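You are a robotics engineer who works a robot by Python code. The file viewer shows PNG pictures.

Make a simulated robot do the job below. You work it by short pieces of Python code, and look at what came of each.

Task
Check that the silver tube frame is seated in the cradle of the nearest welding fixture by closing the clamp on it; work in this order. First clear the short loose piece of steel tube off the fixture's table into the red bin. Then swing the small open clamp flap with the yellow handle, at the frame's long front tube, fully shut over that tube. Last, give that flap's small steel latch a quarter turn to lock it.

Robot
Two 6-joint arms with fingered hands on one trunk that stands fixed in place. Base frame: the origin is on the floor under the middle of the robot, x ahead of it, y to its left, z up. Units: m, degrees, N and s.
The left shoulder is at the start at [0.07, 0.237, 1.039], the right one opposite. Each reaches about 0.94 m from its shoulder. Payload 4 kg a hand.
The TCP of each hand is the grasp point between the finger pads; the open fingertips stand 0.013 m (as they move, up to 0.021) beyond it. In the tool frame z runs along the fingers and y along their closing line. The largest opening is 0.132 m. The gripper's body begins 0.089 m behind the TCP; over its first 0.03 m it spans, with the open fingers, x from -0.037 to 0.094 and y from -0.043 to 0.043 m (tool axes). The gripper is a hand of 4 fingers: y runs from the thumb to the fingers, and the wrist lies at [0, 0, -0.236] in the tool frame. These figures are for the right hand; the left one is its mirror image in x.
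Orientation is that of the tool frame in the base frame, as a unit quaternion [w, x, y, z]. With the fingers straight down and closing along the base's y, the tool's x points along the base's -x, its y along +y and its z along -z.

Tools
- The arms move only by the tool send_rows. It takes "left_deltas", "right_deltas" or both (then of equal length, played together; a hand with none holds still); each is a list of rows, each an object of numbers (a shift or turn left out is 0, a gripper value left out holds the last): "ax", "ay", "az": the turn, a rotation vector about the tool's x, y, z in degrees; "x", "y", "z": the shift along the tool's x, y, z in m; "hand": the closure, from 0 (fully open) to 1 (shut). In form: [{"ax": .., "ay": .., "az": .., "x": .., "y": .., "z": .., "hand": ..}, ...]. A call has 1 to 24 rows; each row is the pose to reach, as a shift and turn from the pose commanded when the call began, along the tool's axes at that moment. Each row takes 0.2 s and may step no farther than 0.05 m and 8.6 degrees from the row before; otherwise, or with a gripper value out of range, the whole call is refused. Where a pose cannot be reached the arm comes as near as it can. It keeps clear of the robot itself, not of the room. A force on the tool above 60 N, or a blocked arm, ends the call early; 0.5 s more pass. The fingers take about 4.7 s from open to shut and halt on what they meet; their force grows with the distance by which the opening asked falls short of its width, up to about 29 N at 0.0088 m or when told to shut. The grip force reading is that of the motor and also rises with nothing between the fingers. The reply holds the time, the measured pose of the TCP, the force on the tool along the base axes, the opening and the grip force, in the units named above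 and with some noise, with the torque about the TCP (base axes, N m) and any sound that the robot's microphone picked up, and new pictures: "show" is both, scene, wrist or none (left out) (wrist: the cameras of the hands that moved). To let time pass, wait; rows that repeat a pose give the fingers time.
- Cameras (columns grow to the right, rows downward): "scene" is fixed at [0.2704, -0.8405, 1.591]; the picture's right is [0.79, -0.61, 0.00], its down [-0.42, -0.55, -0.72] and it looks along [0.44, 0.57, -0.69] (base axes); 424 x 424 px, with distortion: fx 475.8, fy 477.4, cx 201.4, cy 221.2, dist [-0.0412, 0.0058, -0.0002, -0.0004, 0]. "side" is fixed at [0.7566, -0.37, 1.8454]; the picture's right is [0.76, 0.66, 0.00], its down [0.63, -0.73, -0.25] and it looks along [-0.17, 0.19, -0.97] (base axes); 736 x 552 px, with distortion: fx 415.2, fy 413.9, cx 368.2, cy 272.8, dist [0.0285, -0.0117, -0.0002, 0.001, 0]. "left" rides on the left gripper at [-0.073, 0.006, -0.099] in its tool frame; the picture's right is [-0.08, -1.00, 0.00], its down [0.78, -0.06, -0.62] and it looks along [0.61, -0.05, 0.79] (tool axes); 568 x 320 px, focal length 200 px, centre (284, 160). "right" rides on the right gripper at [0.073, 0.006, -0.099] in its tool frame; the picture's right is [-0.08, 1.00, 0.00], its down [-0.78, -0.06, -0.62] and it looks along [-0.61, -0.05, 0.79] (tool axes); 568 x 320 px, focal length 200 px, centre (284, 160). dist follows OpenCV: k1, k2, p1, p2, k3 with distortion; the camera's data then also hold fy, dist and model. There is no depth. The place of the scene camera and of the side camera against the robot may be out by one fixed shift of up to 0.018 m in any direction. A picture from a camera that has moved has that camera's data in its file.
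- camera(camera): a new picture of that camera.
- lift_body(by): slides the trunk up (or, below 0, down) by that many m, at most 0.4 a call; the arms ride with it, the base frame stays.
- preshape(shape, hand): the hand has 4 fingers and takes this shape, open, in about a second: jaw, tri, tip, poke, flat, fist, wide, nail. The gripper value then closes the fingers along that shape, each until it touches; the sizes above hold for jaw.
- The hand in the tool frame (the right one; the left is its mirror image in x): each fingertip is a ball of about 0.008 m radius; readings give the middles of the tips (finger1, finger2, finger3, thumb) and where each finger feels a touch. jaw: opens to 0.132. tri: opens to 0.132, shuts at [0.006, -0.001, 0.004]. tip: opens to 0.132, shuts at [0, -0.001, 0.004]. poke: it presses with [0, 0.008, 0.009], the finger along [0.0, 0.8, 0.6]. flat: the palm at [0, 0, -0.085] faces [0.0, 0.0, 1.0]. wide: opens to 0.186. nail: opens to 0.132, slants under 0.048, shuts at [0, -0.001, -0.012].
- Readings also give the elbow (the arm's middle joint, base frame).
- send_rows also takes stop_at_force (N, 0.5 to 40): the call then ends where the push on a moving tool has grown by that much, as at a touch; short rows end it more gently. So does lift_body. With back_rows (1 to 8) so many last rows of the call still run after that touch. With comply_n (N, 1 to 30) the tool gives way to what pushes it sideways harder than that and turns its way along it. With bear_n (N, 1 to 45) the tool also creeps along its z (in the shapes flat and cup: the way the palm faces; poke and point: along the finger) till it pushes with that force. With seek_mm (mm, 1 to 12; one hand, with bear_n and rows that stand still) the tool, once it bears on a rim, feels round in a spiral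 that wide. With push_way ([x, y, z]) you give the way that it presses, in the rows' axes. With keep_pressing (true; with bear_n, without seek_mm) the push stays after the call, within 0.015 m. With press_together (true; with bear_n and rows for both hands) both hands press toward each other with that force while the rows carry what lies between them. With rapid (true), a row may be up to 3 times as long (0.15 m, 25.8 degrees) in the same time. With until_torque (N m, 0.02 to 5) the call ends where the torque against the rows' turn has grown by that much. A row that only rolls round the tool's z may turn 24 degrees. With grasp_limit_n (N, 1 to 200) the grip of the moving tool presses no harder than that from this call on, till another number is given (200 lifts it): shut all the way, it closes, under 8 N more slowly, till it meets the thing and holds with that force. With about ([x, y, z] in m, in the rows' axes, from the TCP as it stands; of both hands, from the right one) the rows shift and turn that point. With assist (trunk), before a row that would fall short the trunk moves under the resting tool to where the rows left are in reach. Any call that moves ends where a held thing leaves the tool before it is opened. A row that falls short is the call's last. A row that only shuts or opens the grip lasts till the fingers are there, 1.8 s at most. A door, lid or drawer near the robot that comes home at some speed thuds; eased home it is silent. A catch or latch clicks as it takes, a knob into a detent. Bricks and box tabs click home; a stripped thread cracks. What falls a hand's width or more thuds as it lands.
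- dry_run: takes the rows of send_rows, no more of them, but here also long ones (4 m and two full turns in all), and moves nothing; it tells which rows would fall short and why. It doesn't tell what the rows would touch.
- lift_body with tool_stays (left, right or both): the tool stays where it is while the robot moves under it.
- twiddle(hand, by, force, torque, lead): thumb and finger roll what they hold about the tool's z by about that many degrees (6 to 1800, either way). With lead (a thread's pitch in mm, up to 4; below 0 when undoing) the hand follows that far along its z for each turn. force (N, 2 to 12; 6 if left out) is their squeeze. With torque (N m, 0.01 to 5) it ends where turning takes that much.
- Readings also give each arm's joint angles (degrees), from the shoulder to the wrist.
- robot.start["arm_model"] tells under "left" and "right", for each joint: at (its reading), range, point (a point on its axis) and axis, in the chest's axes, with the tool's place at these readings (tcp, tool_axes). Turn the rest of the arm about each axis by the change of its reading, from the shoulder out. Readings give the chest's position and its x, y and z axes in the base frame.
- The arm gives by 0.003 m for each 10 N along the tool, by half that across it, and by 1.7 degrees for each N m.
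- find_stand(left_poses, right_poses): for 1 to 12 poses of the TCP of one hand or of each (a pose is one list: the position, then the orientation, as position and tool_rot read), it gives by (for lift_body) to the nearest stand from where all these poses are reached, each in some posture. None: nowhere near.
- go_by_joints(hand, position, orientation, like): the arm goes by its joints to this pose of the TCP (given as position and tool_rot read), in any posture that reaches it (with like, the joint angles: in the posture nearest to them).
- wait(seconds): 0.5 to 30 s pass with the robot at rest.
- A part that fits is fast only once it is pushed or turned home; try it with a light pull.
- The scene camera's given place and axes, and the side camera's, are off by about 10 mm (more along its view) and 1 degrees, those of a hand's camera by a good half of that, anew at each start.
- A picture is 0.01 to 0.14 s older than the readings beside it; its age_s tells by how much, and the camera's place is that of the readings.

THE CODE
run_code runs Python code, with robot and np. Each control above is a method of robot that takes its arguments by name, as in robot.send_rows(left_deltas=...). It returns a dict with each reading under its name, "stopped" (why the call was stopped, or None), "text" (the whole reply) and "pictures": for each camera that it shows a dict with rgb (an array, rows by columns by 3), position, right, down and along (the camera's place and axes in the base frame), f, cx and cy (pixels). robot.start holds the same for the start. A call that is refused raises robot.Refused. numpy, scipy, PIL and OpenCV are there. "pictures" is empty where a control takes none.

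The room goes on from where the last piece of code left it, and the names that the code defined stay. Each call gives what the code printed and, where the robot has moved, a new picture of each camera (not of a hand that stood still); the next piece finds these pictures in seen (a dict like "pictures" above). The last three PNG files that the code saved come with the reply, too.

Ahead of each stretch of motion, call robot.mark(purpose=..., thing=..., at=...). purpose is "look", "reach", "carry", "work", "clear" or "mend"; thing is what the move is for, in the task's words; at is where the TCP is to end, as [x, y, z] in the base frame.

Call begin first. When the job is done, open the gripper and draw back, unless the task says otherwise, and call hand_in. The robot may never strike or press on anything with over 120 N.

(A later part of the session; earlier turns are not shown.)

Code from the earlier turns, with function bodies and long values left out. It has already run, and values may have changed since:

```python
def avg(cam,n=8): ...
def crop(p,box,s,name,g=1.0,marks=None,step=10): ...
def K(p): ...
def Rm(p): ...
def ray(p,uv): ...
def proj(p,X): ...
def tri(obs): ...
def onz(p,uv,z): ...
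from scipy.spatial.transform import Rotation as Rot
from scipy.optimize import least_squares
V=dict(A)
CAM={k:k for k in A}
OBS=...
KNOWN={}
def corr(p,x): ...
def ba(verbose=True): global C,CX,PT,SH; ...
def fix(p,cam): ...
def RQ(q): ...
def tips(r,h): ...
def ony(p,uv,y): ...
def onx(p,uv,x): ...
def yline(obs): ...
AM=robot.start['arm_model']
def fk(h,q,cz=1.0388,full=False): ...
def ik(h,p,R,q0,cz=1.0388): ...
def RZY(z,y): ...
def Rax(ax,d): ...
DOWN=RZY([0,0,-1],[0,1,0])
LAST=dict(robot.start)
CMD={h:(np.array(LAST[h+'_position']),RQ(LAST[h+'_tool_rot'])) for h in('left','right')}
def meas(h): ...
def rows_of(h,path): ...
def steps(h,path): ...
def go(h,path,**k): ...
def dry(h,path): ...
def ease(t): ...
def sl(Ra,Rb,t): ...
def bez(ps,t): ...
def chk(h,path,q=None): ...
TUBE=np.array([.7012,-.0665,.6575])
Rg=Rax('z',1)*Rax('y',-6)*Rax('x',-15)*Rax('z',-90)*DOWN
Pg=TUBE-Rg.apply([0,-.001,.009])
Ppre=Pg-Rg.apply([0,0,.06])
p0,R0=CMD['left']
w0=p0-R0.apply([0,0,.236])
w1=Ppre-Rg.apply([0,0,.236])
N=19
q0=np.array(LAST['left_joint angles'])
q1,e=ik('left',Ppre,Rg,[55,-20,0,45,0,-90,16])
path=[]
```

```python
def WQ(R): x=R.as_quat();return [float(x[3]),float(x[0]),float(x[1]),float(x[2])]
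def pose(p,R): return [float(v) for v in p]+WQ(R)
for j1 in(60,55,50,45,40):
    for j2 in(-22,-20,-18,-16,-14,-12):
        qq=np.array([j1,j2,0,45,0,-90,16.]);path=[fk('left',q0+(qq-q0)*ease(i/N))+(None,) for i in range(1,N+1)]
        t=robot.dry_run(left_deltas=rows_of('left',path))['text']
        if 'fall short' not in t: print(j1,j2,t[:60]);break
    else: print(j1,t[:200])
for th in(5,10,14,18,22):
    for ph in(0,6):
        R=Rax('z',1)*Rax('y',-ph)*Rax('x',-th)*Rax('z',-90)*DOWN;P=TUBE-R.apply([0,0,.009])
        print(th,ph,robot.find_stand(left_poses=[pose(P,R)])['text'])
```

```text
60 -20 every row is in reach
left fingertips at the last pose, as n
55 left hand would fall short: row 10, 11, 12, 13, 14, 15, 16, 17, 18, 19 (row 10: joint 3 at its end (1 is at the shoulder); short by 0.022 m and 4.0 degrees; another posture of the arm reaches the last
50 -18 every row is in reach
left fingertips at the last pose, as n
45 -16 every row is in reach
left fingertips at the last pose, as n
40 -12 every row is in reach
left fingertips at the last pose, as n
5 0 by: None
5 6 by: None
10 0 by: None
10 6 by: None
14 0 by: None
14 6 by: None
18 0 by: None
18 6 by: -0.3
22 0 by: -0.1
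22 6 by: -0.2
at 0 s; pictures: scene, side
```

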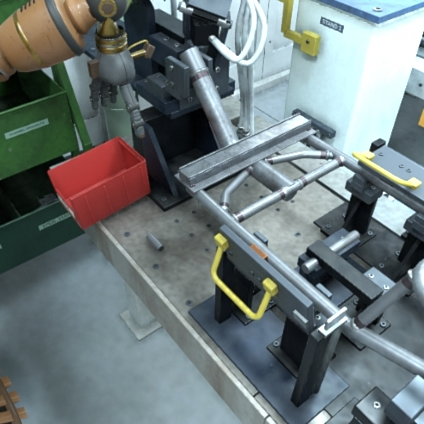

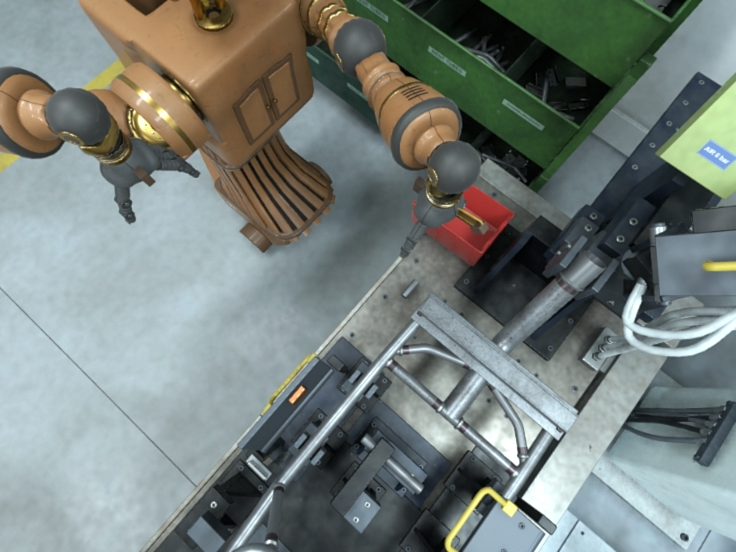

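```python
T,R,pts=fk('left',q0,full=True);print(np.array(pts))
el,wr=pts[3],pts[5];ax=(wr-pts[4])/np.linalg.norm(wr-pts[4])
def ring(cam):
    m=[]
    for s_ in np.arange(0,.34,.04):
        c=wr-ax*s_;v=c-C[cam]['position'];n=np.cross(ax,v);n/=np.linalg.norm(n)
        for r in(-.08,-.06,-.04,0,.04,.06,.08): m.append(c+n*r)
    return proj(C[cam],m)
crop(C['side'],(290,0,520,230),5,'a.png',.8,ring('side'))
crop(C['scene'],(0,0,180,240),5,'b.png',.8,ring('scene'))
print('bin pm',onx(C['scene'],(46.7,171.2),.557),ony(C['scene'],(46.7,171.2),.2465),'mm',ony(C['scene'],(70,198.3),.098),'rim mid',ony(C['scene'],(103,181),.098),'bottom',ony(C['scene'],(83,228.5),.098),ony(C['scene'],(150,192),.098), 'side pm',ony(C['side'],(472.3,184.5),.2465))
print('front wall top',tri([(C['scene'],(54.5,188.5)),(C['left'],(155,91))]))
for uv in[(163.5,78.5),(140,5),(128,94),(87,3),(190.5,3),(206,85)]: print(uv,onz(C['left'],uv,.65),onz(C['left'],uv,.785))
for cz in(1.0388,1.08,1.12,1.15):
  for th in(18,21,24):
    for ph in(3,6):
        R=Rax('y',-ph)*Rax('x',-th)*Rax('z',-90)*DOWN
        q,e=ik('left',TUBE-R.apply([0,0,.009]),R,[55,-20,0,45,0,-90,16],cz);T,_,pp=fk('left',q,cz,True)
        a=(pp[5]-pp[4]);a/=np.linalg.norm(a);v=np.array([.557,.104,.78])-pp[5]
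        print(cz,th,ph,q.round(1),round(e,1),'dist',round(np.linalg.norm(np.cross(v,a)),3),'at',round(-v@a,3))
```

```text
[[ 0.0697  0.1639  1.0391]
 [ 0.0697  0.2368  1.039 ]
 [ 0.162   0.1949  1.0747]
 [ 0.3662  0.0968  1.1871]
 [ 0.4707  0.0537  1.1987]
 [ 0.6667 -0.0371  1.2843]
 [ 0.6666 -0.037   1.2293]]
bin pm [0.557  0.2448 0.7734] [0.5575 0.2465 0.7722] mm [0.5567 0.098  0.7753] rim mid [0.6557 0.098  0.7835] bottom [0.5711 0.098  0.6557] [0.7956 0.098  0.6715] side pm [0.6525 0.2465 0.7823]
front wall top (array([0.5632, 0.2376, 0.7119]), [0.0004, 0.0004])
(163.5, 78.5) [0.5711 0.2456 0.65  ] [0.6162 0.17   0.785 ]
(140, 5) [0.71 0.25 0.65] [0.7172 0.1732 0.785 ]
(128, 94) [0.526  0.3457 0.65  ] [0.5833 0.2428 0.785 ]
(87, 3) [0.7054 0.352  0.65  ] [0.7138 0.2474 0.785 ]
(190.5, 3) [0.7206 0.1506 0.65  ] [0.7249 0.101  0.785 ]
(206, 85) [0.5633 0.1468 0.65  ] [0.6105 0.0981 0.785 ]
1.0388 18 3 [ 54.8 -21.    0.   41.8   4.4 -90.3  16.5] 0.0 dist 0.104 at 0.167
1.0388 18 6 [ 51.3 -21.9   0.   47.8   2.1 -90.3  15.4] 0.0 dist 0.102 at 0.158
1.0388 21 3 [ 53.7 -20.1   0.   43.4   7.7 -90.2  15.6] 0.0 dist 0.095 at 0.163
1.0388 21 6 [ 50.4 -20.8   0.   49.1   5.6 -90.1  14.5] 0.0 dist 0.093 at 0.154
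1.0388 24 3 [ 52.8 -19.1   0.   44.7  11.  -90.   14.7] 0.0 dist 0.086 at 0.159
1.0388 24 6 [ 49.6 -19.8   0.   50.1   9.1 -89.8  13.6] 0.0 dist 0.084 at 0.15
1.08 18 3 [ 54.9 -20.3   0.   34.9   5.  -83.6  15.3] 0.0 dist 0.119 at 0.156
1.08 18 6 [ 50.7 -21.1   0.   42.1   2.6 -84.1  14.4] 0.0 dist 0.115 at 0.149
1.08 21 3 [ 53.7 -19.3   0.   36.8   8.2 -83.7  14.1] 0.0 dist 0.11 at 0.153
1.08 21 6 [ 49.8 -20.1   0.   43.4   6.1 -84.   13.2] 0.0 dist 0.106 at 0.146
1.08 24 3 [ 52.7 -18.4   0.   38.1  11.6 -83.6  12.9] 0.0 dist 0.102 at 0.15
1.08 24 6 [ 49.  -19.    0.   44.4   9.6 -83.7  12. ] 0.0 dist 0.097 at 0.142
1.12 18 3 [ 57.9 -19.4   0.   22.6   6.6 -74.3  14.1] 0.0 dist 0.14 at 0.138
1.12 18 6 [ 51.8 -20.2   0.   33.6   3.6 -76.7  13.5] 0.0 dist 0.129 at 0.136
1.12 21 3 [ 56.1 -18.5   0.   25.6   9.7 -75.   12.4] 0.0 dist 0.13 at 0.137
1.12 21 6 [ 50.7 -19.2   0.   35.2   7.1 -76.7  11.8] 0.0 dist 0.121 at 0.134
1.12 24 3 [ 54.8 -17.5   0.   27.6  13.  -75.3  10.7] 0.0 dist 0.121 at 0.135
1.12 24 6 [ 49.9 -18.2   0.   36.3  10.7 -76.6  10.2] 0.0 dist 0.112 at 0.131
1.15 18 3 [ 61.8 -18.8   0.   10.2   8.4 -64.6  12.7] 4.1 dist 0.156 at 0.112
1.15 18 6 [ 55.2 -19.4   0.   22.4   5.3 -68.7  12.7] 0.0 dist 0.144 at 0.121
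1.15 21 3 [ 61.5 -17.8   0.   10.2  12.2 -64.3  10.2] 2.8 dist 0.149 at 0.11
1.15 21 6 [ 53.6 -18.4   0.   24.9   8.7 -69.3  10.6] 0.0 dist 0.135 at 0.119
1.15 24 3 [ 61.2 -16.9   0.   10.2  16.1 -64.    7.7] 1.8 dist 0.143 at 0.108
1.15 24 6 [ 52.5 -17.5   0.   26.4  12.3 -69.5   8.5] 0.0 dist 0.126 at 0.117
at 0 s; pictures: a.png, b.png
```

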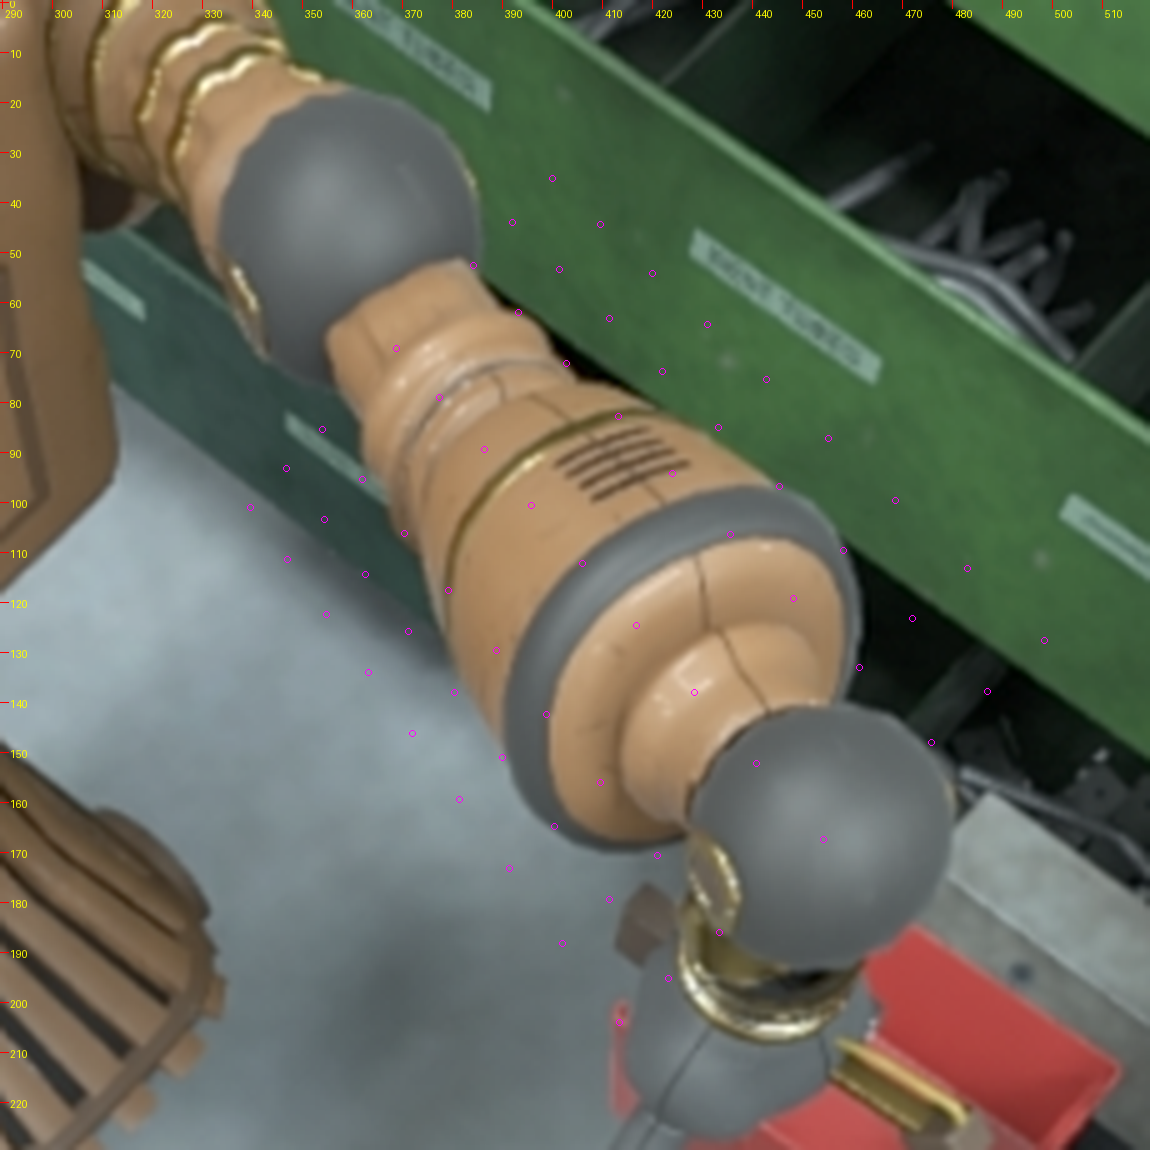

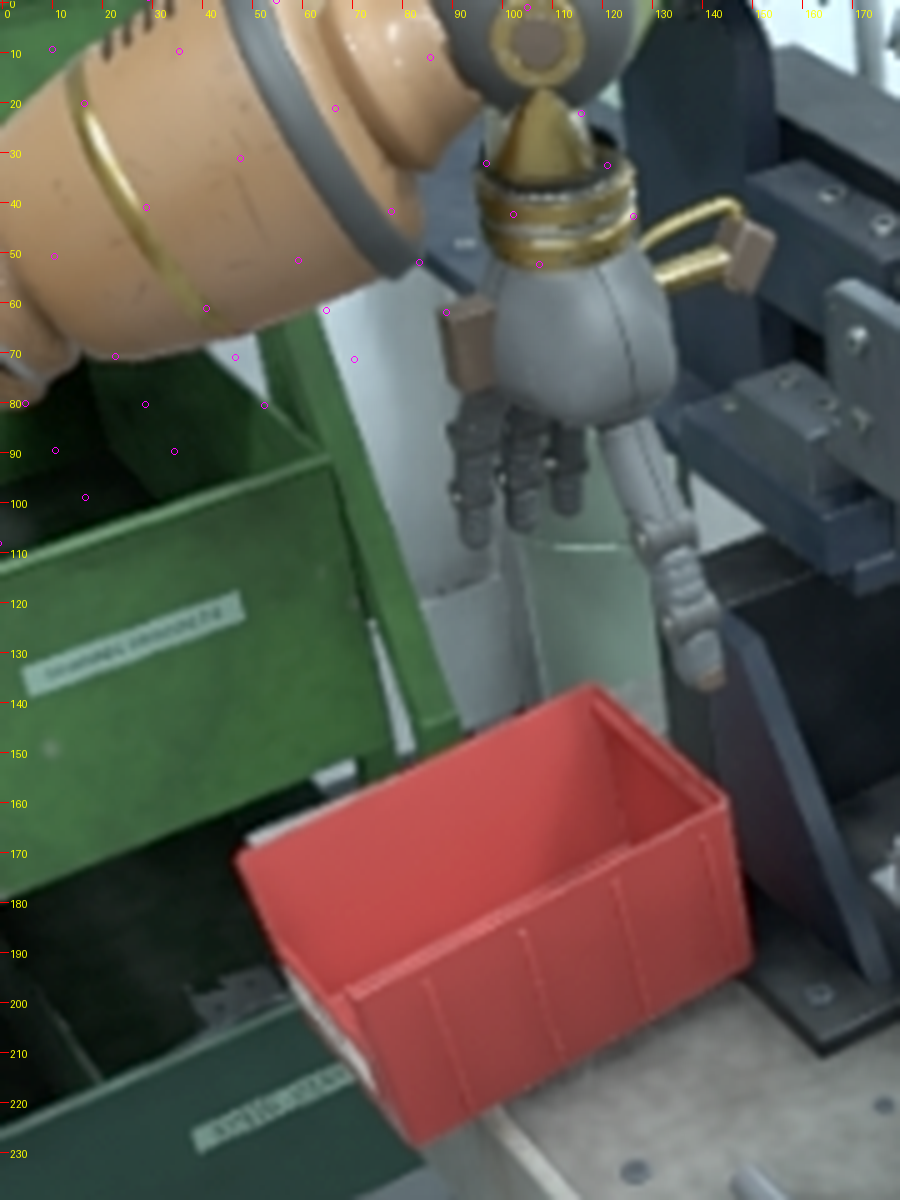

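```python
print('green',tri([(C['scene'],(65.5,91.5)),(C['side'],(580,127.5))]))
print('gusset',tri([(C['scene'],(175,196)),(C['side'],(475,291.5))]),tri([(C['scene'],(146,123)),(C['side'],(528,231))]))
TUBE=np.array([.7012,-.0673,.656])
Rg=Rax('z',1)*Rax('y',-2)*Rax('x',-23.5)*Rax('z',-90)*DOWN
Pg=TUBE-Rg.apply([0,-.001,.009]);Ppre=Pg+np.array([-.002,.02,.06])
q1,e=ik('left',Ppre,Rg,[55,-20,0,45,0,-90,16]);qg,_=ik('left',Pg,Rg,q1);print(q1,qg)
qa=q0+(q1-q0)*np.array([.33,.4,0,.6,.33,.45,.33]);qb=q0+(q1-q0)*np.array([.9,1.1,0,1.1,.8,1.0,.8]);qb[5]=-112
path=[]
for i in range(1,N+1):
    t=ease(i/N);q=bez([q0,qa,qb,q1],t);T,R=fk('left',q);path.append((T,R,min(.65,.65*i/16)))
    print(q.round(0),T,T+R.apply([-.031,.111,-.02]),T+R.apply([-.094,.025,-.1]))
dry('left',path+[((Pg+Ppre)/2,Rg,None),(Pg-[0,0,.005],Rg,None)])
```

```text
green (array([0.7799, 0.5793, 0.7984]), [0.0012, 0.0012])
gusset (array([0.8517, 0.049 , 0.6596]), [0.0003, 0.0003]) (array([0.851 , 0.1951, 0.8415]), [0.0083, 0.0083])
[ 54.2698 -18.3782   0.      52.3872  11.6516 -99.5919  17.7089] [ 53.9085 -19.0946   0.      42.5018  10.9143 -89.4834  16.0968]
[ 111.  -23.    0.    3.    9. -112.  114.] [ 0.6682 -0.0378  1.0475] [0.7006 0.0729 1.067 ] [ 0.7622 -0.0136  1.1476]
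[ 109.  -23.    0.    5.    9. -111.  112.] [ 0.6739 -0.0405  1.0456] [0.7107 0.069  1.0638] [ 0.7673 -0.0185  1.1468]
[ 107.  -23.    0.    8.    9. -111.  108.] [ 0.6823 -0.0443  1.0415] [0.7259 0.063  1.0579] [ 0.7748 -0.0259  1.1444]
[ 104.  -22.    0.   12.    9. -110.  103.] [ 0.6923 -0.0482  1.0343] [0.7447 0.0554 1.0489] [ 0.7833 -0.0348  1.1392]
[ 100.  -22.    0.   17.    9. -110.   97.] [ 0.7026 -0.0513  1.0229] [0.7653 0.0466 1.0361] [ 0.7915 -0.0441  1.1301]
[  96.  -22.    0.   22.    9. -109.   90.] [ 0.7121 -0.0531  1.0064] [0.7856 0.0371 1.0188] [ 0.7981 -0.053   1.1162]
[  91.  -21.    0.   28.   10. -109.   83.] [ 0.7197 -0.0531  0.9845] [0.8037 0.0273 0.9969] [ 0.8018 -0.0607  1.097 ]
[  86.  -21.    0.   33.   10. -109.   74.] [ 0.7246 -0.0515  0.9576] [0.8181 0.0175 0.9709] [ 0.8018 -0.0669  1.0728]
[  80.  -20.    0.   38.   10. -108.   66.] [ 0.7264 -0.0486  0.9269] [0.8278 0.0077 0.9418] [ 0.7977 -0.0715  1.0447]
[  75.  -20.    0.   43.   10. -108.   57.] [ 0.7252 -0.0452  0.8941] [ 0.8326 -0.0019  0.911 ] [ 0.7898 -0.0746  1.0142]
[  70.  -19.    0.   46.   11. -108.   49.] [ 0.7216 -0.0418  0.8611] [ 0.8329 -0.0114  0.8803] [ 0.7791 -0.0768  0.9832]
[  66.  -19.    0.   49.   11. -107.   42.] [ 0.7165 -0.0392  0.8296] [ 0.83   -0.0207  0.8514] [ 0.7669 -0.0784  0.9537]
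[  62.  -19.    0.   51.   11. -106.   35.] [ 0.7112 -0.0377  0.8013] [ 0.8253 -0.0296  0.8257] [ 0.7547 -0.0799  0.927 ]
[  59.  -18.    0.   52.   11. -105.   30.] [ 0.7064 -0.0375  0.7772] [ 0.8203 -0.0381  0.804 ] [ 0.7438 -0.0816  0.9041]
[  57.  -18.    0.   53.   11. -103.   25.] [ 0.703  -0.0383  0.7576] [ 0.816  -0.0458  0.7869] [ 0.7349 -0.0836  0.8856]
[  56.  -18.    0.   53.   12. -102.   22.] [ 0.701  -0.0399  0.7427] [ 0.8129 -0.0524  0.7741] [ 0.7284 -0.0857  0.8716]
[  55.  -18.    0.   53.   12. -101.   20.] [ 0.7001 -0.0417  0.7324] [ 0.8111 -0.0576  0.7655] [ 0.7242 -0.0877  0.8619]
[  54.  -18.    0.   53.   12. -100.   18.] [ 0.6999 -0.0432  0.7263] [ 0.8103 -0.061   0.7605] [ 0.7219 -0.0891  0.8562]
[  54.  -18.    0.   52.   12. -100.   18.] [ 0.6998 -0.0437  0.7243] [ 0.81   -0.0622  0.7588] [ 0.7211 -0.0897  0.8543]
(np.float64(0.03641428291206617), np.float64(7.899210588020289)) every row is in reach
left fingertips at the last pose, as now bent (base frame): [[0.776, -0.086, 0.667], [0.776, -0.065, 0.658], [0.776, -0.044, 0.649], [0.626, -0.067, 0.654]]
at 0 s; pictures: scene, side
```

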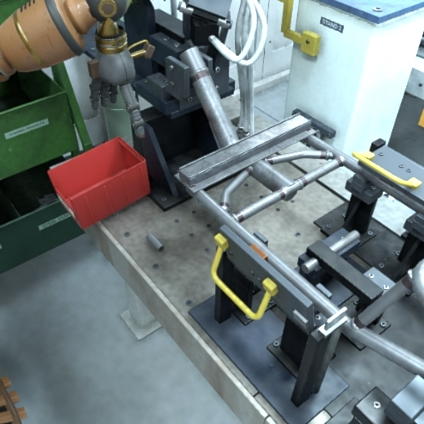

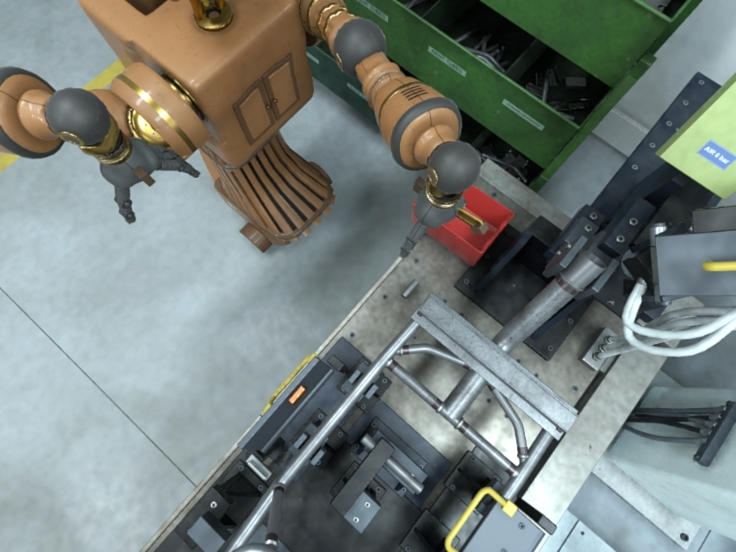

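```python
qa=q0+(q1-q0)*np.array([.52,.25,0,.75,.33,.35,.33]);qb=q0+(q1-q0)*np.array([1.02,1.2,0,1.22,.8,1.0,.8]);qb[5]=-113
path=[]
for i in range(1,N+1):
    t=.25*i/N+.75*ease(i/N);q=bez([q0,qa,qb,q1],t);T,R=fk('left',q);path.append((T,R,min(.65,.65*i/16)))
    if i%2: print(q.round(0),T,T+R.apply([-.031,.111,-.02]),T+R.apply([-.094,.025,-.1]))
t=robot.dry_run(left_deltas=rows_of('left',path))['text'];print(t,steps('left',path))
if 'fall short' not in t:
    robot.mark(purpose='reach',thing='short loose piece of steel tube',at=[float(v) for v in Pg])
    r=robot.preshape(shape='tip',hand='left');LAST.update(r);print(r['left_fingertips'])
    r=go('left',path)
```

```text
[ 109.  -23.    0.    4.    9. -112.  113.] [ 0.6714 -0.0401  1.0426] [0.7062 0.07   1.0611] [ 0.7657 -0.0169  1.1428]
[ 103.  -23.    0.   12.    9. -111.  106.] [ 0.6882 -0.0496  1.0211] [0.7369 0.0558 1.0347] [ 0.7821 -0.0333  1.1229]
[  94.  -22.    0.   22.    9. -110.   95.] [ 0.7055 -0.0567  0.9852] [0.7731 0.0383 0.994 ] [ 0.7973 -0.0508  1.0901]
[  84.  -21.    0.   34.   10. -110.   81.] [ 0.7156 -0.0563  0.9364] [0.8025 0.0218 0.9432] [ 0.8018 -0.0633  1.0459]
[  74.  -20.    0.   43.   10. -109.   65.] [ 0.7155 -0.0491  0.8804] [0.8177 0.0072 0.8893] [ 0.7919 -0.0693  0.9954]
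[  65.  -19.    0.   51.   11. -108.   50.] [ 0.708  -0.0402  0.826 ] [ 0.8193 -0.0071  0.8399] [ 0.7713 -0.0717  0.9462]
[  59.  -19.    0.   54.   11. -107.   37.] [ 0.6997 -0.0348  0.7812] [ 0.8142 -0.0227  0.8015] [ 0.7488 -0.0742  0.9056]
[  55.  -18.    0.   55.   11. -104.   27.] [ 0.6959 -0.0351  0.7499] [ 0.8098 -0.0389  0.7765] [ 0.7322 -0.0789  0.8773]
[  54.  -18.    0.   54.   12. -101.   21.] [ 0.6972 -0.0395  0.7319] [ 0.809  -0.0533  0.7635] [ 0.7238 -0.085   0.8611]
[  54.  -18.    0.   52.   12. -100.   18.] [ 0.6998 -0.0437  0.7243] [ 0.81   -0.0622  0.7588] [ 0.7211 -0.0897  0.8543]
every row is in reach
left fingertips at the last pose, as now bent (base frame): [[0.774, -0.066, 0.732], [0.774, -0.045, 0.723], [0.774, -0.024, 0.714], [0.624, -0.047, 0.719]] (np.float64(0.028736025779610538), np.float64(7.098694880093772))
[[-0.0229, 0.1001, -0.0099], [0.0006, 0.0741, 0.0047], [0.0235, 0.1007, -0.0103], [0.0001, -0.0757, 0.003]]
time_s: 5.2
left_position: [0.6994, -0.0453, 0.724]
left_tool_rot: [0.159, 0.687, 0.696, -0.131]
left_contact_force: [-0.2, 0.9, -0.4]
left_torque: [-0.02, 0.0, 0.0]
left_grip_width: 0.0458
left_grip_force: 0.0
left_shape: tip
left_fingertips: [[-0.023, 0.1015, -0.0123], [0.0001, 0.0311, 0.0047], [0.0229, 0.1017, -0.0121], [0.0007, -0.0321, 0.003]]
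left_joint angles: [54.0, -18.4, 0.0, 52.7, 11.7, -99.6, 17.8]
left_elbow: [0.3628, 0.1243, 0.8658]
right_position: [0.2207, -0.3433, 1.073]
right_tool_rot: [0.0, 0.0, 1.0, 0.0]
right_contact_force: [-0.7, 0.3, 0.5]
right_torque: [0.03, -0.02, 0.04]
right_grip_width: 0.1318
right_grip_force: 0.1
right_shape: jaw
right_fingertips: [[0.0233, 0.0744, 0.0054], [-0.0003, 0.0738, 0.0048], [-0.0226, 0.0739, 0.0052], [0.0008, -0.0746, 0.0043]]
right_joint angles: [43.6, 131.1, 0.0, 134.8, -33.5, 98.8, 122.5]
right_elbow: [-0.0664, -0.5057, 1.2326]
left joints allow a turn about the tool's z of: [190.0, -150.0]
trunk travel left (down, up): [-0.521, 0.419]
chest position: [0.0, 0.0002, 1.0393]
chest axes: [[1.0, -0.0002, -0.0002], [0.0002, 1.0, 0.0002], [0.0002, -0.0002, 1.0]]
stopped None err [-0.0004 -0.0016 -0.0003] [-0.2052 -0.076   0.1733]
at 5 s; pictures: scene, left, side
```

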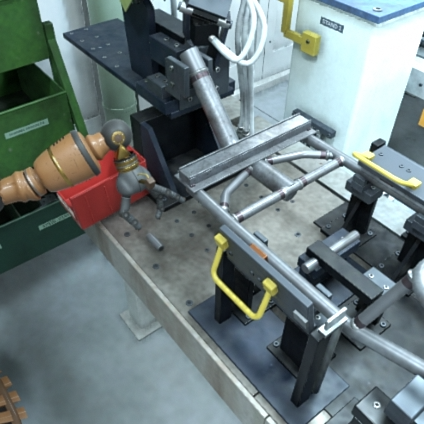

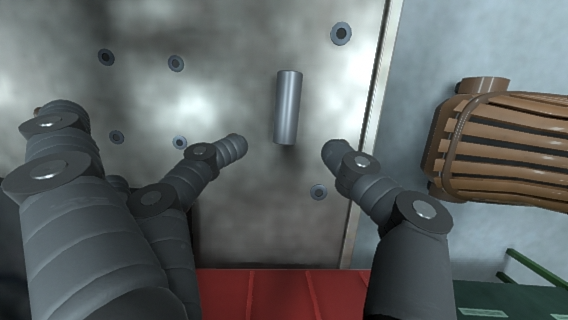

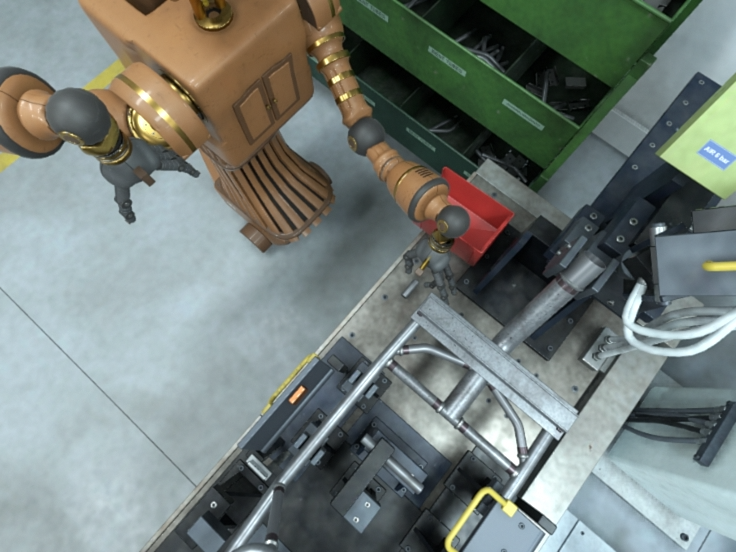

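```python
V['left2']=avg('left');CAM['left2']='left'
V['scene2']=avg('scene');CAM['scene2']='scene'
p=fix(V['left2'],'left');tl=tips(LAST,'left')
m=proj(p,[PT['h1'],PT['h2'],PT['tube'],tl[1],tl[3]]);print(m)
crop(p,(200,10,380,210),6,'a.png',1,m)
p=fix(V['scene2'],'scene');crop(p,(100,170,200,260),10,'b.png',.8,proj(p,tl))
```

```text
[[318.1    194.7243]
 [340.4272  39.8631]
 [287.2739 111.8719]
 [237.5334 144.0925]
 [340.2213 152.8227]]
at 5 s; pictures: a.png, b.png
```

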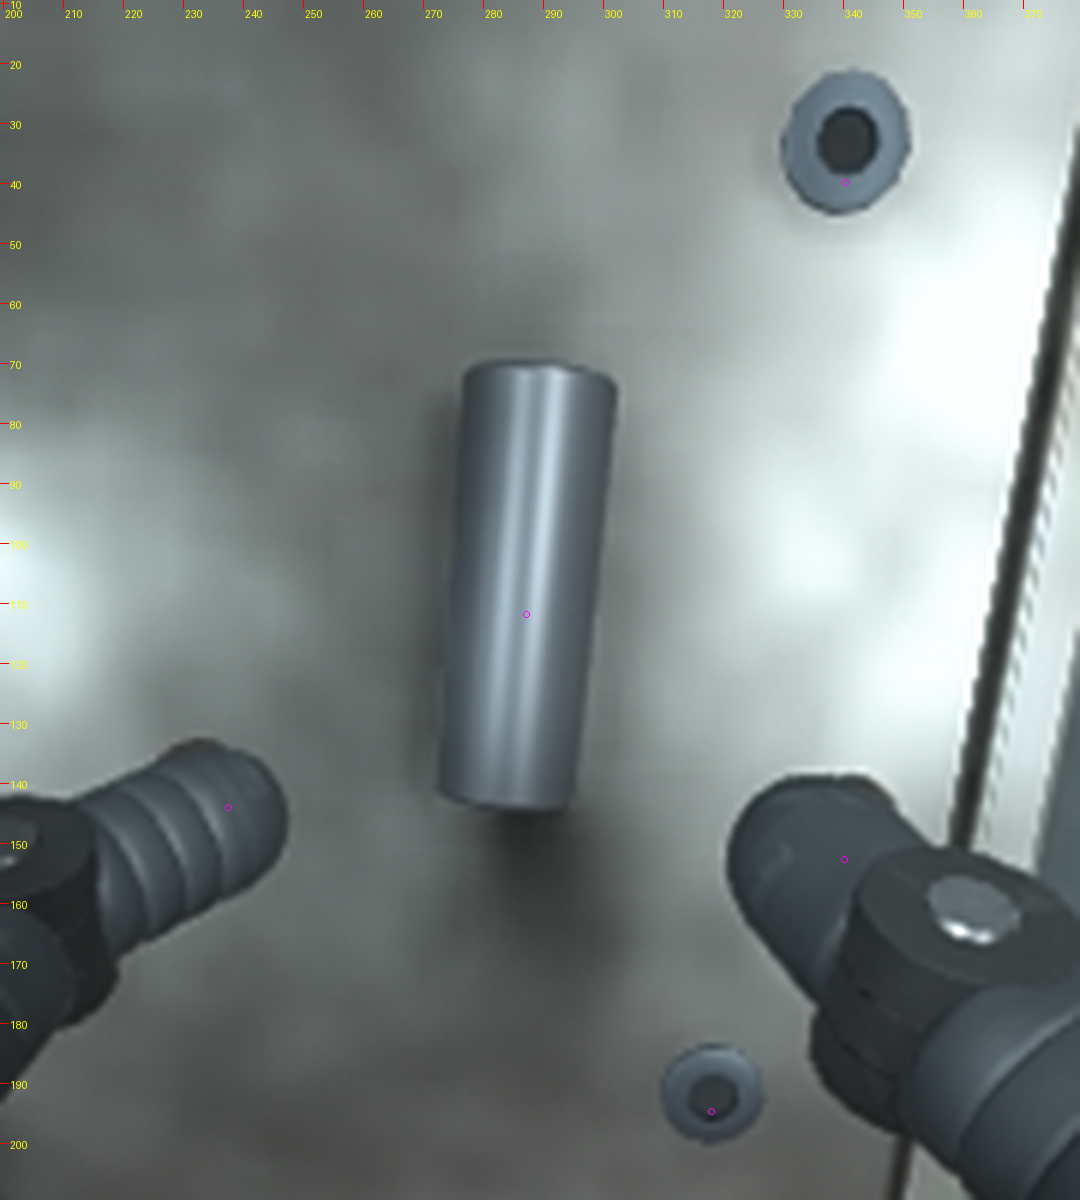

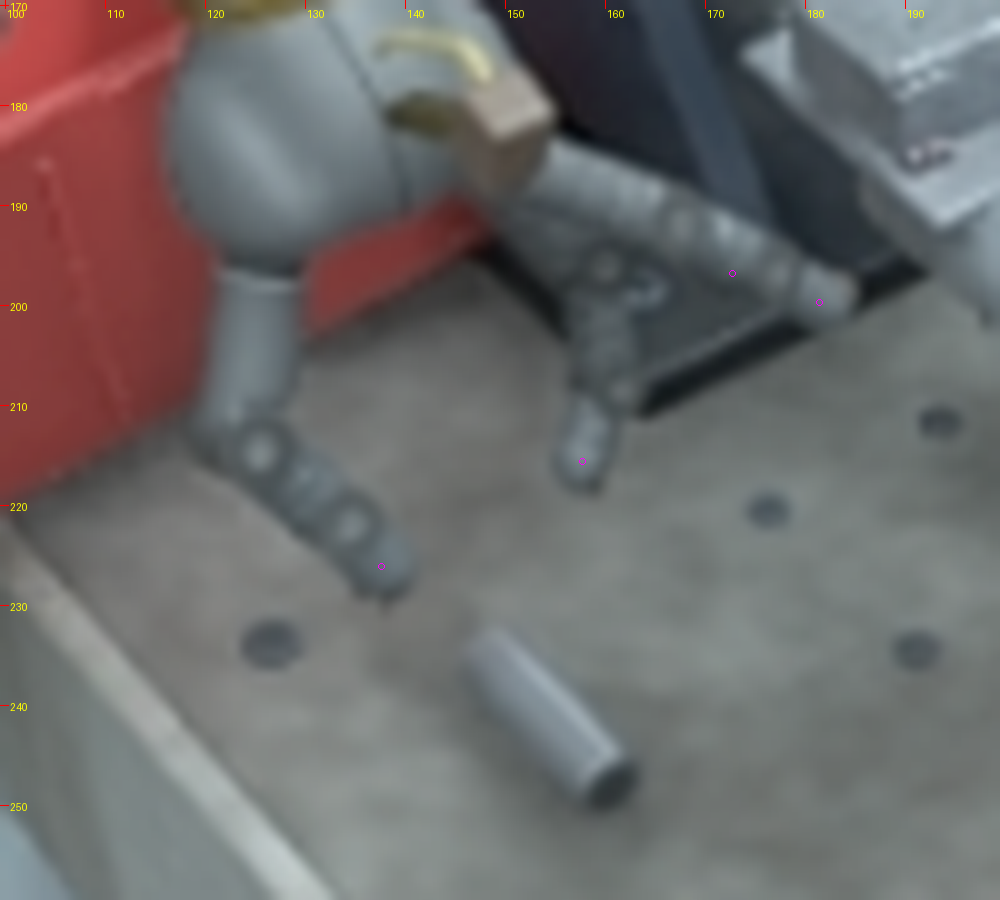

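```python
OBS['h1']['left2']=(318.3,192.2);OBS['h2']['left2']=(340.7,32.9)
OBS['te1']=dict(left2=(289.4,73.0),left=(315.2,26.4),scene=(160.6,247.2))
OBS['te2']=dict(left2=(283.5,141.8),left=(285.4,23.6))
OBS['t2f']=dict(left2=(235.5,145.5),scene2=(157.7,215.3));KNOWN['t2f']=(tl[1],.001)
OBS['t2t']=dict(left2=(335.5,153),scene2=(138,225.7));KNOWN['t2t']=(tl[3],.0015)
ba()
```

```text
scene [ 0.001   0.0056 -0.0124] [0.3912 0.2128 0.0986]
side [ 0.0097 -0.0033  0.0046] [ 0.288  -1.0007 -0.1546]
left [0.0003 0.0009 0.0026] [ 0.4392 -0.0275 -0.2217]
right [ 0.001   0.0031 -0.0049] [0.3633 0.04   0.0872]
shift [ 0.0007  0.0036 -0.0033]
h1 [0.6601 0.0112 0.6484] [0.001  0.0013 0.0029] [0.1, 0.0, 0.2, 0.1]
h2 [ 0.6603 -0.1355  0.6497] [0.0008 0.0009 0.0021] [0.4, 0.2, 0.6, 0.2, 0.3]
h3 [ 0.6599 -0.2803  0.6482] [0.0013 0.0012 0.0026] [0.1, 0.1, 0.1, 0.1]
tube [ 0.7006 -0.0701  0.6605] [0.0011 0.0012 0.0029] [0.1, 0.1, 0.0]
bin_mp [0.7887 0.095  0.7959] [0.0017 0.0029 0.0038] [0.1, 0.1]
bin_pp [0.7886 0.2424 0.7944] [0.002  0.0039 0.0045] [0.3, 0.2]
bin_mm [0.5569 0.1013 0.7727] [0.0013 0.0018 0.0027] [0.5, 0.7, 0.1]
bolt [0.8105 0.0495 0.6723] [0.002  0.003  0.0045] [0.1, 0.1]
fr1 [ 0.756  -0.0971  0.8782] [0.0015 0.002  0.0029] [0.1, 0.1]
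fr2 [ 0.7564 -0.1747  0.8759] [0.0016 0.0019 0.0029] [0.3, 0.3]
blue [ 0.6418 -0.3028  0.6516] [0.0014 0.0015 0.0032] [0.2, 0.1, 0.1]
fl_pf [ 0.6618 -0.3827  0.9835] [0.0017 0.0014 0.0025] [0.6, 0.6, 0.4]
fl_pb [ 0.6722 -0.383   0.9863] [0.0017 0.0014 0.0025] [0.2, 0.3, 0.3]
fl_mf [ 0.6603 -0.6012  0.9831] [0.0021 0.0018 0.0036] [0.1, 0.1]
fl_mb [ 0.6716 -0.6006  0.9834] [0.0021 0.0018 0.0036] [0.2, 0.3]
la_mp [ 0.6869 -0.6141  0.9136] [0.0021 0.0018 0.0039] [0.2, 0.2]
la_mm [ 0.6866 -0.6311  0.9137] [0.0021 0.0019 0.0039] [0.0, 0.0]
la_pm [ 0.7426 -0.6314  0.9145] [0.0022 0.0019 0.0039] [0.1, 0.1]
cu1 [ 0.6874 -0.4427  0.9764] [0.0018 0.0015 0.0031] [0.2, 0.2]
cu2 [ 0.6879 -0.4799  0.9777] [0.0019 0.0015 0.0032] [0.1, 0.1]
bolt2 [ 0.7393 -0.4978  0.6669] [0.002  0.0017 0.0038] [0.1, 0.3, 0.3]
tl0 [0.6892 0.0368 1.0414] [0.0012 0.0014 0.0012] [0.1]
tl1 [0.6658 0.0365 1.0422] [0.0012 0.0014 0.0012] [0.2]
tl2 [0.6426 0.0365 1.0419] [0.0012 0.0014 0.0012] [0.1]
tl3 [ 0.6657 -0.1142  1.0425] [0.0011 0.0012 0.0012] [0.2, 0.3]
tr3 [ 0.22   -0.4183  1.0687] [0.0013 0.0012 0.0014] [0.1]
tr2 [ 0.2437 -0.2693  1.0675] [0.0013 0.0012 0.0014] [0.1]
te1 [ 0.7009 -0.0989  0.6617] [0.0008 0.0008 0.0026] [0.2, 0.5, 0.1]
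te2 [ 0.7007 -0.0396  0.6554] [0.0009 0.0013 0.0079] [0.0, 0.0]
t2f [ 0.7304 -0.0459  0.7209] [0.0008 0.0008 0.0009] [0.2, 0.3]
t2t [ 0.6686 -0.0463  0.7198] [0.0009 0.0008 0.0013] [0.1, 0.2]
at 5 s; pictures: none, as the robot has not moved
```

```python
TUBE=np.array([.7007,-.0690,.6598])
Rg=Rax('z',.5)*Rax('y',-1.5)*Rax('x',-23.5)*Rax('z',-90)*DOWN
Pg=TUBE-Rg.apply([0,-.0007,.0043])
p0,R0=CMD['left']
path=[(p0+(Pg-p0)*t,sl(R0,Rg,t),.65+.06*min(1,t*1.3)) for t in np.array([1,2,3,4,5,6,7,8,9,10,11,11.8,12.4,12.8])/12.8]
t=robot.dry_run(left_deltas=rows_of('left',path))['text'];print(t)
if 'fall short' not in t:
    robot.mark(purpose='reach',thing='short loose piece of steel tube',at=[float(v) for v in Pg])
    r=go('left',path,stop_at_force=4)
    print(tips(LAST,'left'))
    p=fix(avg('scene',4),'scene');crop(p,(110,190,200,270),10,'b.png',.8,proj(p,tips(LAST,'left')))
```

```text
every row is in reach
left fingertips at the last pose, as now bent (base frame): [[0.803, -0.083, 0.687], [0.733, -0.069, 0.661], [0.803, -0.041, 0.669], [0.67, -0.069, 0.661]]
time_s: 8.8
left_position: [0.7019, -0.0672, 0.6664]
left_tool_rot: [0.152, 0.691, 0.694, -0.133]
left_contact_force: [-0.4, 0.5, 3.3]
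left_torque: [0.01, 0.1, -0.01]
left_grip_width: 0.0386
left_grip_force: 0.0
left_shape: tip
left_fingertips: [[-0.023, 0.1015, -0.0123], [0.0002, 0.0275, 0.0057], [0.0229, 0.1017, -0.0121], [0.0, -0.0288, 0.0038]]
left_touch: [-, -, -, [0.0056, -0.032, 0.0149]]
left_joint angles: [55.1, -19.2, 0.0, 40.6, 11.1, -89.4, 16.1]
left_elbow: [0.3667, 0.121, 0.8734]
right_position: [0.2204, -0.3431, 1.0731]
right_tool_rot: [0.0, 0.0, 1.0, 0.0]
right_contact_force: [0.5, 0.1, -0.3]
right_torque: [0.0, -0.01, -0.01]
right_grip_width: 0.1318
right_grip_force: 0.0
right_shape: jaw
right_fingertips: [[0.0233, 0.0744, 0.0054], [-0.0003, 0.0738, 0.0048], [-0.0226, 0.0739, 0.0052], [0.0008, -0.0746, 0.0043]]
right_joint angles: [43.6, 131.1, 0.0, 134.8, -33.5, 98.8, 122.5]
right_elbow: [-0.0664, -0.5057, 1.2326]
left joints allow a turn about the tool's z of: [180.0, -150.0]
trunk travel left (down, up): [-0.522, 0.418]
chest position: [-0.0003, 0.0004, 1.0393]
chest axes: [[1.0, -0.0002, 0.0001], [0.0002, 1.0, 0.0], [-0.0001, 0.0, 1.0]]
stopped in row 14 (left hand): the force on the tool changed by as much as was asked; the commanded pose now lies on the row's line, as far along as the tool got
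stopped stopped in row 14 (left hand): the force on the tool changed by as much as was asked; the commanded pose now lies on the row's line, as far along as the tool got err [0.0006 0.0001 0.0026] [0.237  0.0431 0.0547]
[[ 0.803  -0.0825  0.6894]
 [ 0.7295 -0.069   0.6618]
 [ 0.8033 -0.0404  0.6711]
 [ 0.6732 -0.069   0.6622]]
at 9 s; pictures: scene, left, side, b.png
```

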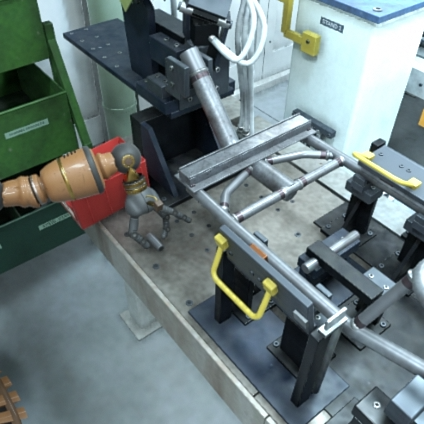

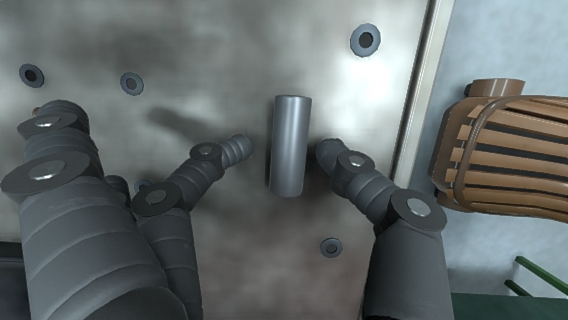

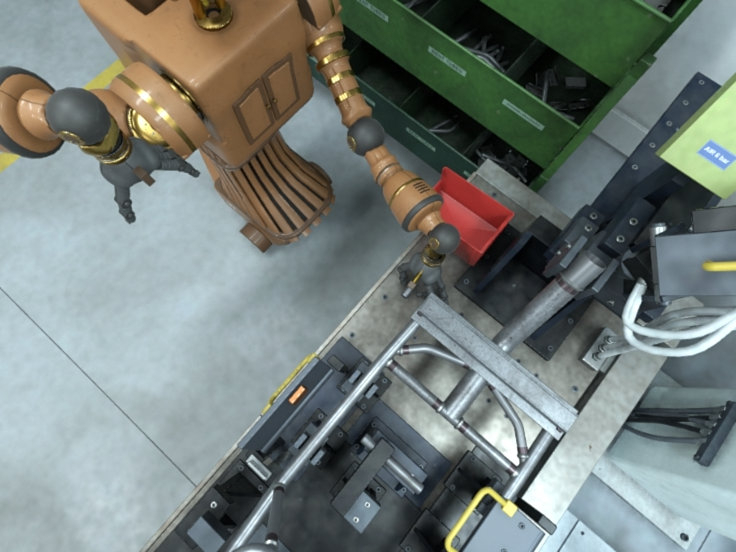

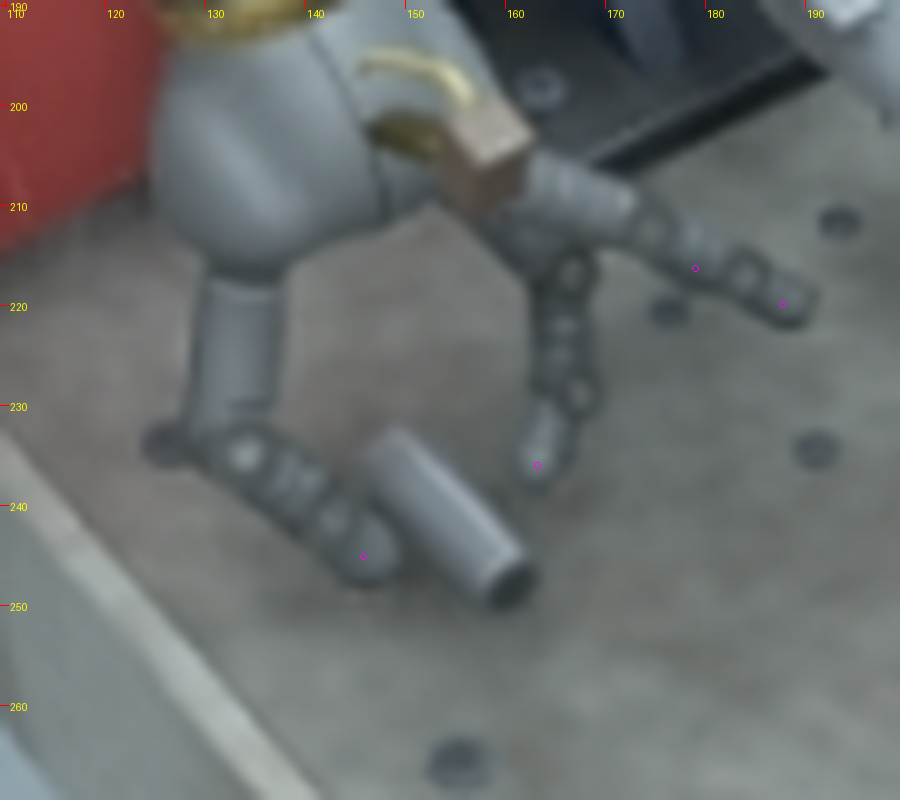

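```python
p0,R0=CMD['left']
r=go('left',[(p0+[0,0,.0007],R0,1.0)],grasp_limit_n=12)
```

```text
time_s: 10.5
left_position: [0.7018, -0.0672, 0.6662]
left_tool_rot: [0.152, 0.69, 0.695, -0.133]
left_contact_force: [-0.2, -0.4, 1.0]
left_torque: [-0.03, 0.03, -0.03]
left_grip_width: 0.0163
left_grip_force: 5.7
left_shape: tip
left_fingertips: [[-0.0227, 0.0923, -0.0036], [0.0002, 0.0164, 0.0051], [0.0228, 0.092, -0.0047], [-0.0003, -0.0177, 0.0037]]
left_touch: [-, [-0.0005, 0.0116, 0.0049], -, [0.0012, -0.0118, 0.0064]]
left_joint angles: [55.0, -19.2, 0.0, 40.8, 11.1, -89.4, 16.1]
left_elbow: [0.367, 0.1183, 0.8744]
right_position: [0.2207, -0.3433, 1.073]
right_tool_rot: [0.0, 0.0, 1.0, 0.0]
right_contact_force: [0.0, -0.6, 0.1]
right_torque: [-0.01, 0.01, 0.05]
right_grip_width: 0.1318
right_grip_force: 0.0
right_shape: jaw
right_fingertips: [[0.0233, 0.0744, 0.0054], [-0.0003, 0.0738, 0.0048], [-0.0226, 0.0739, 0.0052], [0.0008, -0.0746, 0.0043]]
right_joint angles: [43.6, 131.1, 0.0, 134.8, -33.5, 98.8, 122.5]
right_elbow: [-0.0664, -0.5057, 1.2326]
left joints allow a turn about the tool's z of: [180.0, -150.0]
trunk travel left (down, up): [-0.522, 0.418]
chest position: [0.0, 0.0003, 1.0393]
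chest axes: [[1.0, -0.0002, -0.0002], [0.0002, 1.0, 0.0001], [0.0002, -0.0001, 1.0]]
stopped None err [-0.0001  0.     -0.0009] [-0.0022  0.0327  0.1587]
at 10 s; pictures: scene, left, side
```

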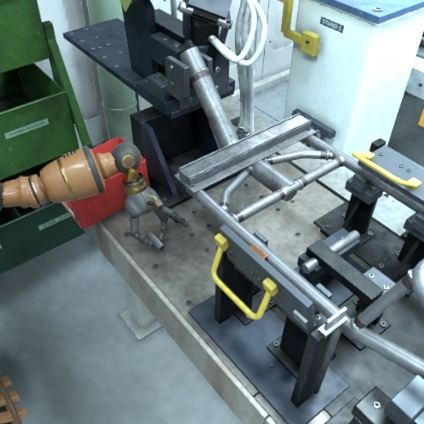

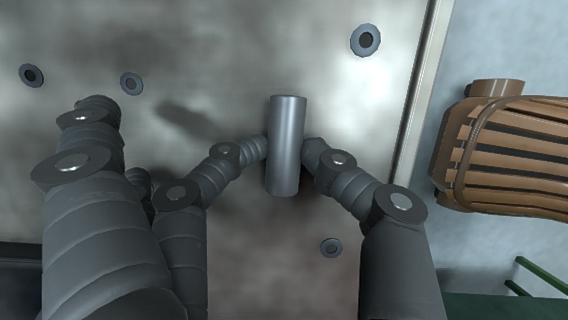

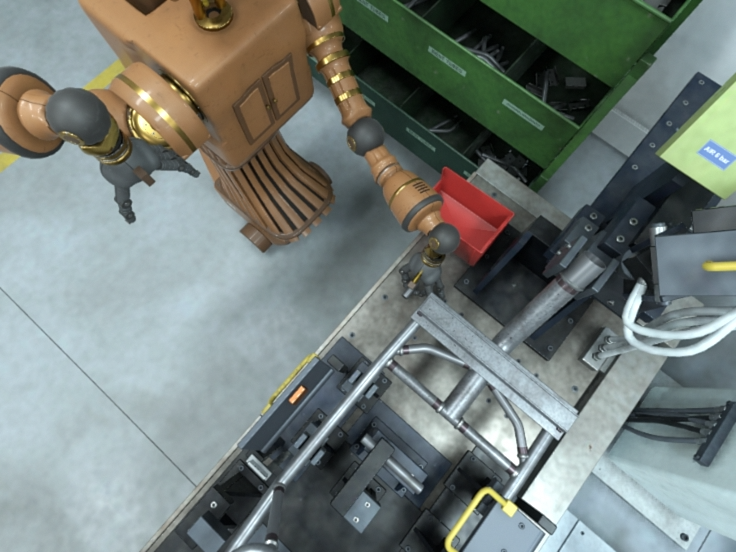

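```python
print('bracket',tri([(C['scene'],(170,115)),(C['side'],(543,271))]))
Rb=Rax('y',-4)*Rax('x',-13)*Rax('z',-90)*DOWN
Pb=np.array([.648,.162,.69]);Pb0=np.array([.648,.166,.785])
p0,R0=CMD['left']
cp=[p0,p0+[-.002,.025,.09],[.675,.0,.87],[.655,.11,.90],[.648,.168,.87],Pb0]
ts=np.linspace(0,1,200);S=np.r_[0,np.cumsum(np.linalg.norm(np.diff([bez(cp,t) for t in ts],axis=0),axis=1))];S/=S[-1]
N=20;path=[]
for i in range(1,N+1):
    u=.1*i/N+.9*ease(i/N);t=np.interp(u,S,ts);path.append((bez(cp,t),sl(R0,Rb,ease(u)),None))
chk('left',path)
for p,R,g in path[3:9]: print('cam',p+R.apply([-.094,.025,-.1]))
t=robot.dry_run(left_deltas=rows_of('left',path+[(Pb,Rb,None)]))['text'];print(t,steps('left',path))
```

```text
bracket (array([0.9195, 0.1331, 0.8663]), [0.0129, 0.0129])
[ 0.7018 -0.066   0.6715] [ 55. -19.   0.  41.  11. -90.  16.] 0.0
[ 0.7014 -0.0634  0.6805] [ 55. -19.   0.  43.  11. -92.  17.] 0.0
[ 0.7006 -0.0593  0.6936] [ 55. -19.   0.  46.  11. -94.  17.] 0.0
[ 0.6992 -0.0538  0.71  ] [ 55. -19.   0.  49.  11. -97.  17.] 0.0
[ 0.6971 -0.0464  0.7292] [  55.  -19.    0.   52.   11. -101.   18.] 0.0
[ 0.6942 -0.0369  0.7502] [  55.  -19.    0.   56.   10. -104.   18.] 0.0
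[ 0.6904 -0.0249  0.7724] [  55.  -18.    0.   59.   10. -108.   19.] 0.0
[ 0.686  -0.0101  0.7946] [  56.  -18.    0.   63.   10. -112.   19.] 0.0
[0.6809 0.0076 0.8158] [  56.  -17.    0.   66.   10. -115.   18.] 6.8
[0.6754 0.0284 0.8347] [  56.  -15.    0.   69.   11. -115.   18.] 24.0
[0.6696 0.0519 0.8501] [  54.  -13.    0.   75.   13. -115.   17.] 39.4
[0.6639 0.0774 0.8603] [  52.  -10.    0.   81.   17. -115.   17.] 51.4
[0.6586 0.1036 0.8638] [  49.   -6.    0.   86.   21. -115.   17.] 59.0
[0.6541 0.128  0.8589] [  47.   -2.    0.   89.   26. -115.   17.] 61.3
[0.6509 0.147  0.846 ] [  45.    1.    0.   91.   27. -115.   17.] 59.1
[0.6492 0.1584 0.829 ] [  43.    2.    0.   91.   27. -115.   15.] 54.4
[0.6484 0.1637 0.8125] [  42.    2.    0.   91.   25. -115.   14.] 49.2
[0.6481 0.1656 0.799 ] [  42.    1.    0.   90.   23. -115.   13.] 44.5
[0.648  0.166  0.7896] [  41.    1.    0.   90.   21. -115.   12.] 41.1
[0.648 0.166 0.785] [  41.    0.    0.   89.   21. -115.   12.] 39.3
cam [ 0.7212 -0.1013  0.8393]
cam [ 0.7188 -0.0948  0.8582]
cam [ 0.7156 -0.0865  0.8788]
cam [ 0.7115 -0.0762  0.9004]
cam [ 0.7065 -0.0635  0.9218]
cam [ 0.7009 -0.048   0.9421]
left hand would fall short: row 9, 10, 11, 12, 13, 14, 15, 16, 17, 18, 19, 20, 21 (row 9: joint 5 at its end (1 is at the shoulder); short by 0.009 m and 0.0 degrees; another posture of the arm reaches the last pose; with assist the robot looks for a place from which the rows are in reach)
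left fingertips at the last pose, as now bent (base frame): [[0.739, 0.141, 0.705], [0.665, 0.161, 0.685], [0.74, 0.186, 0.694], [0.63, 0.162, 0.684]] (np.float64(0.028641492418441522), np.float64(1.1369133162321343))
at 10 s; pictures: scene, side
```

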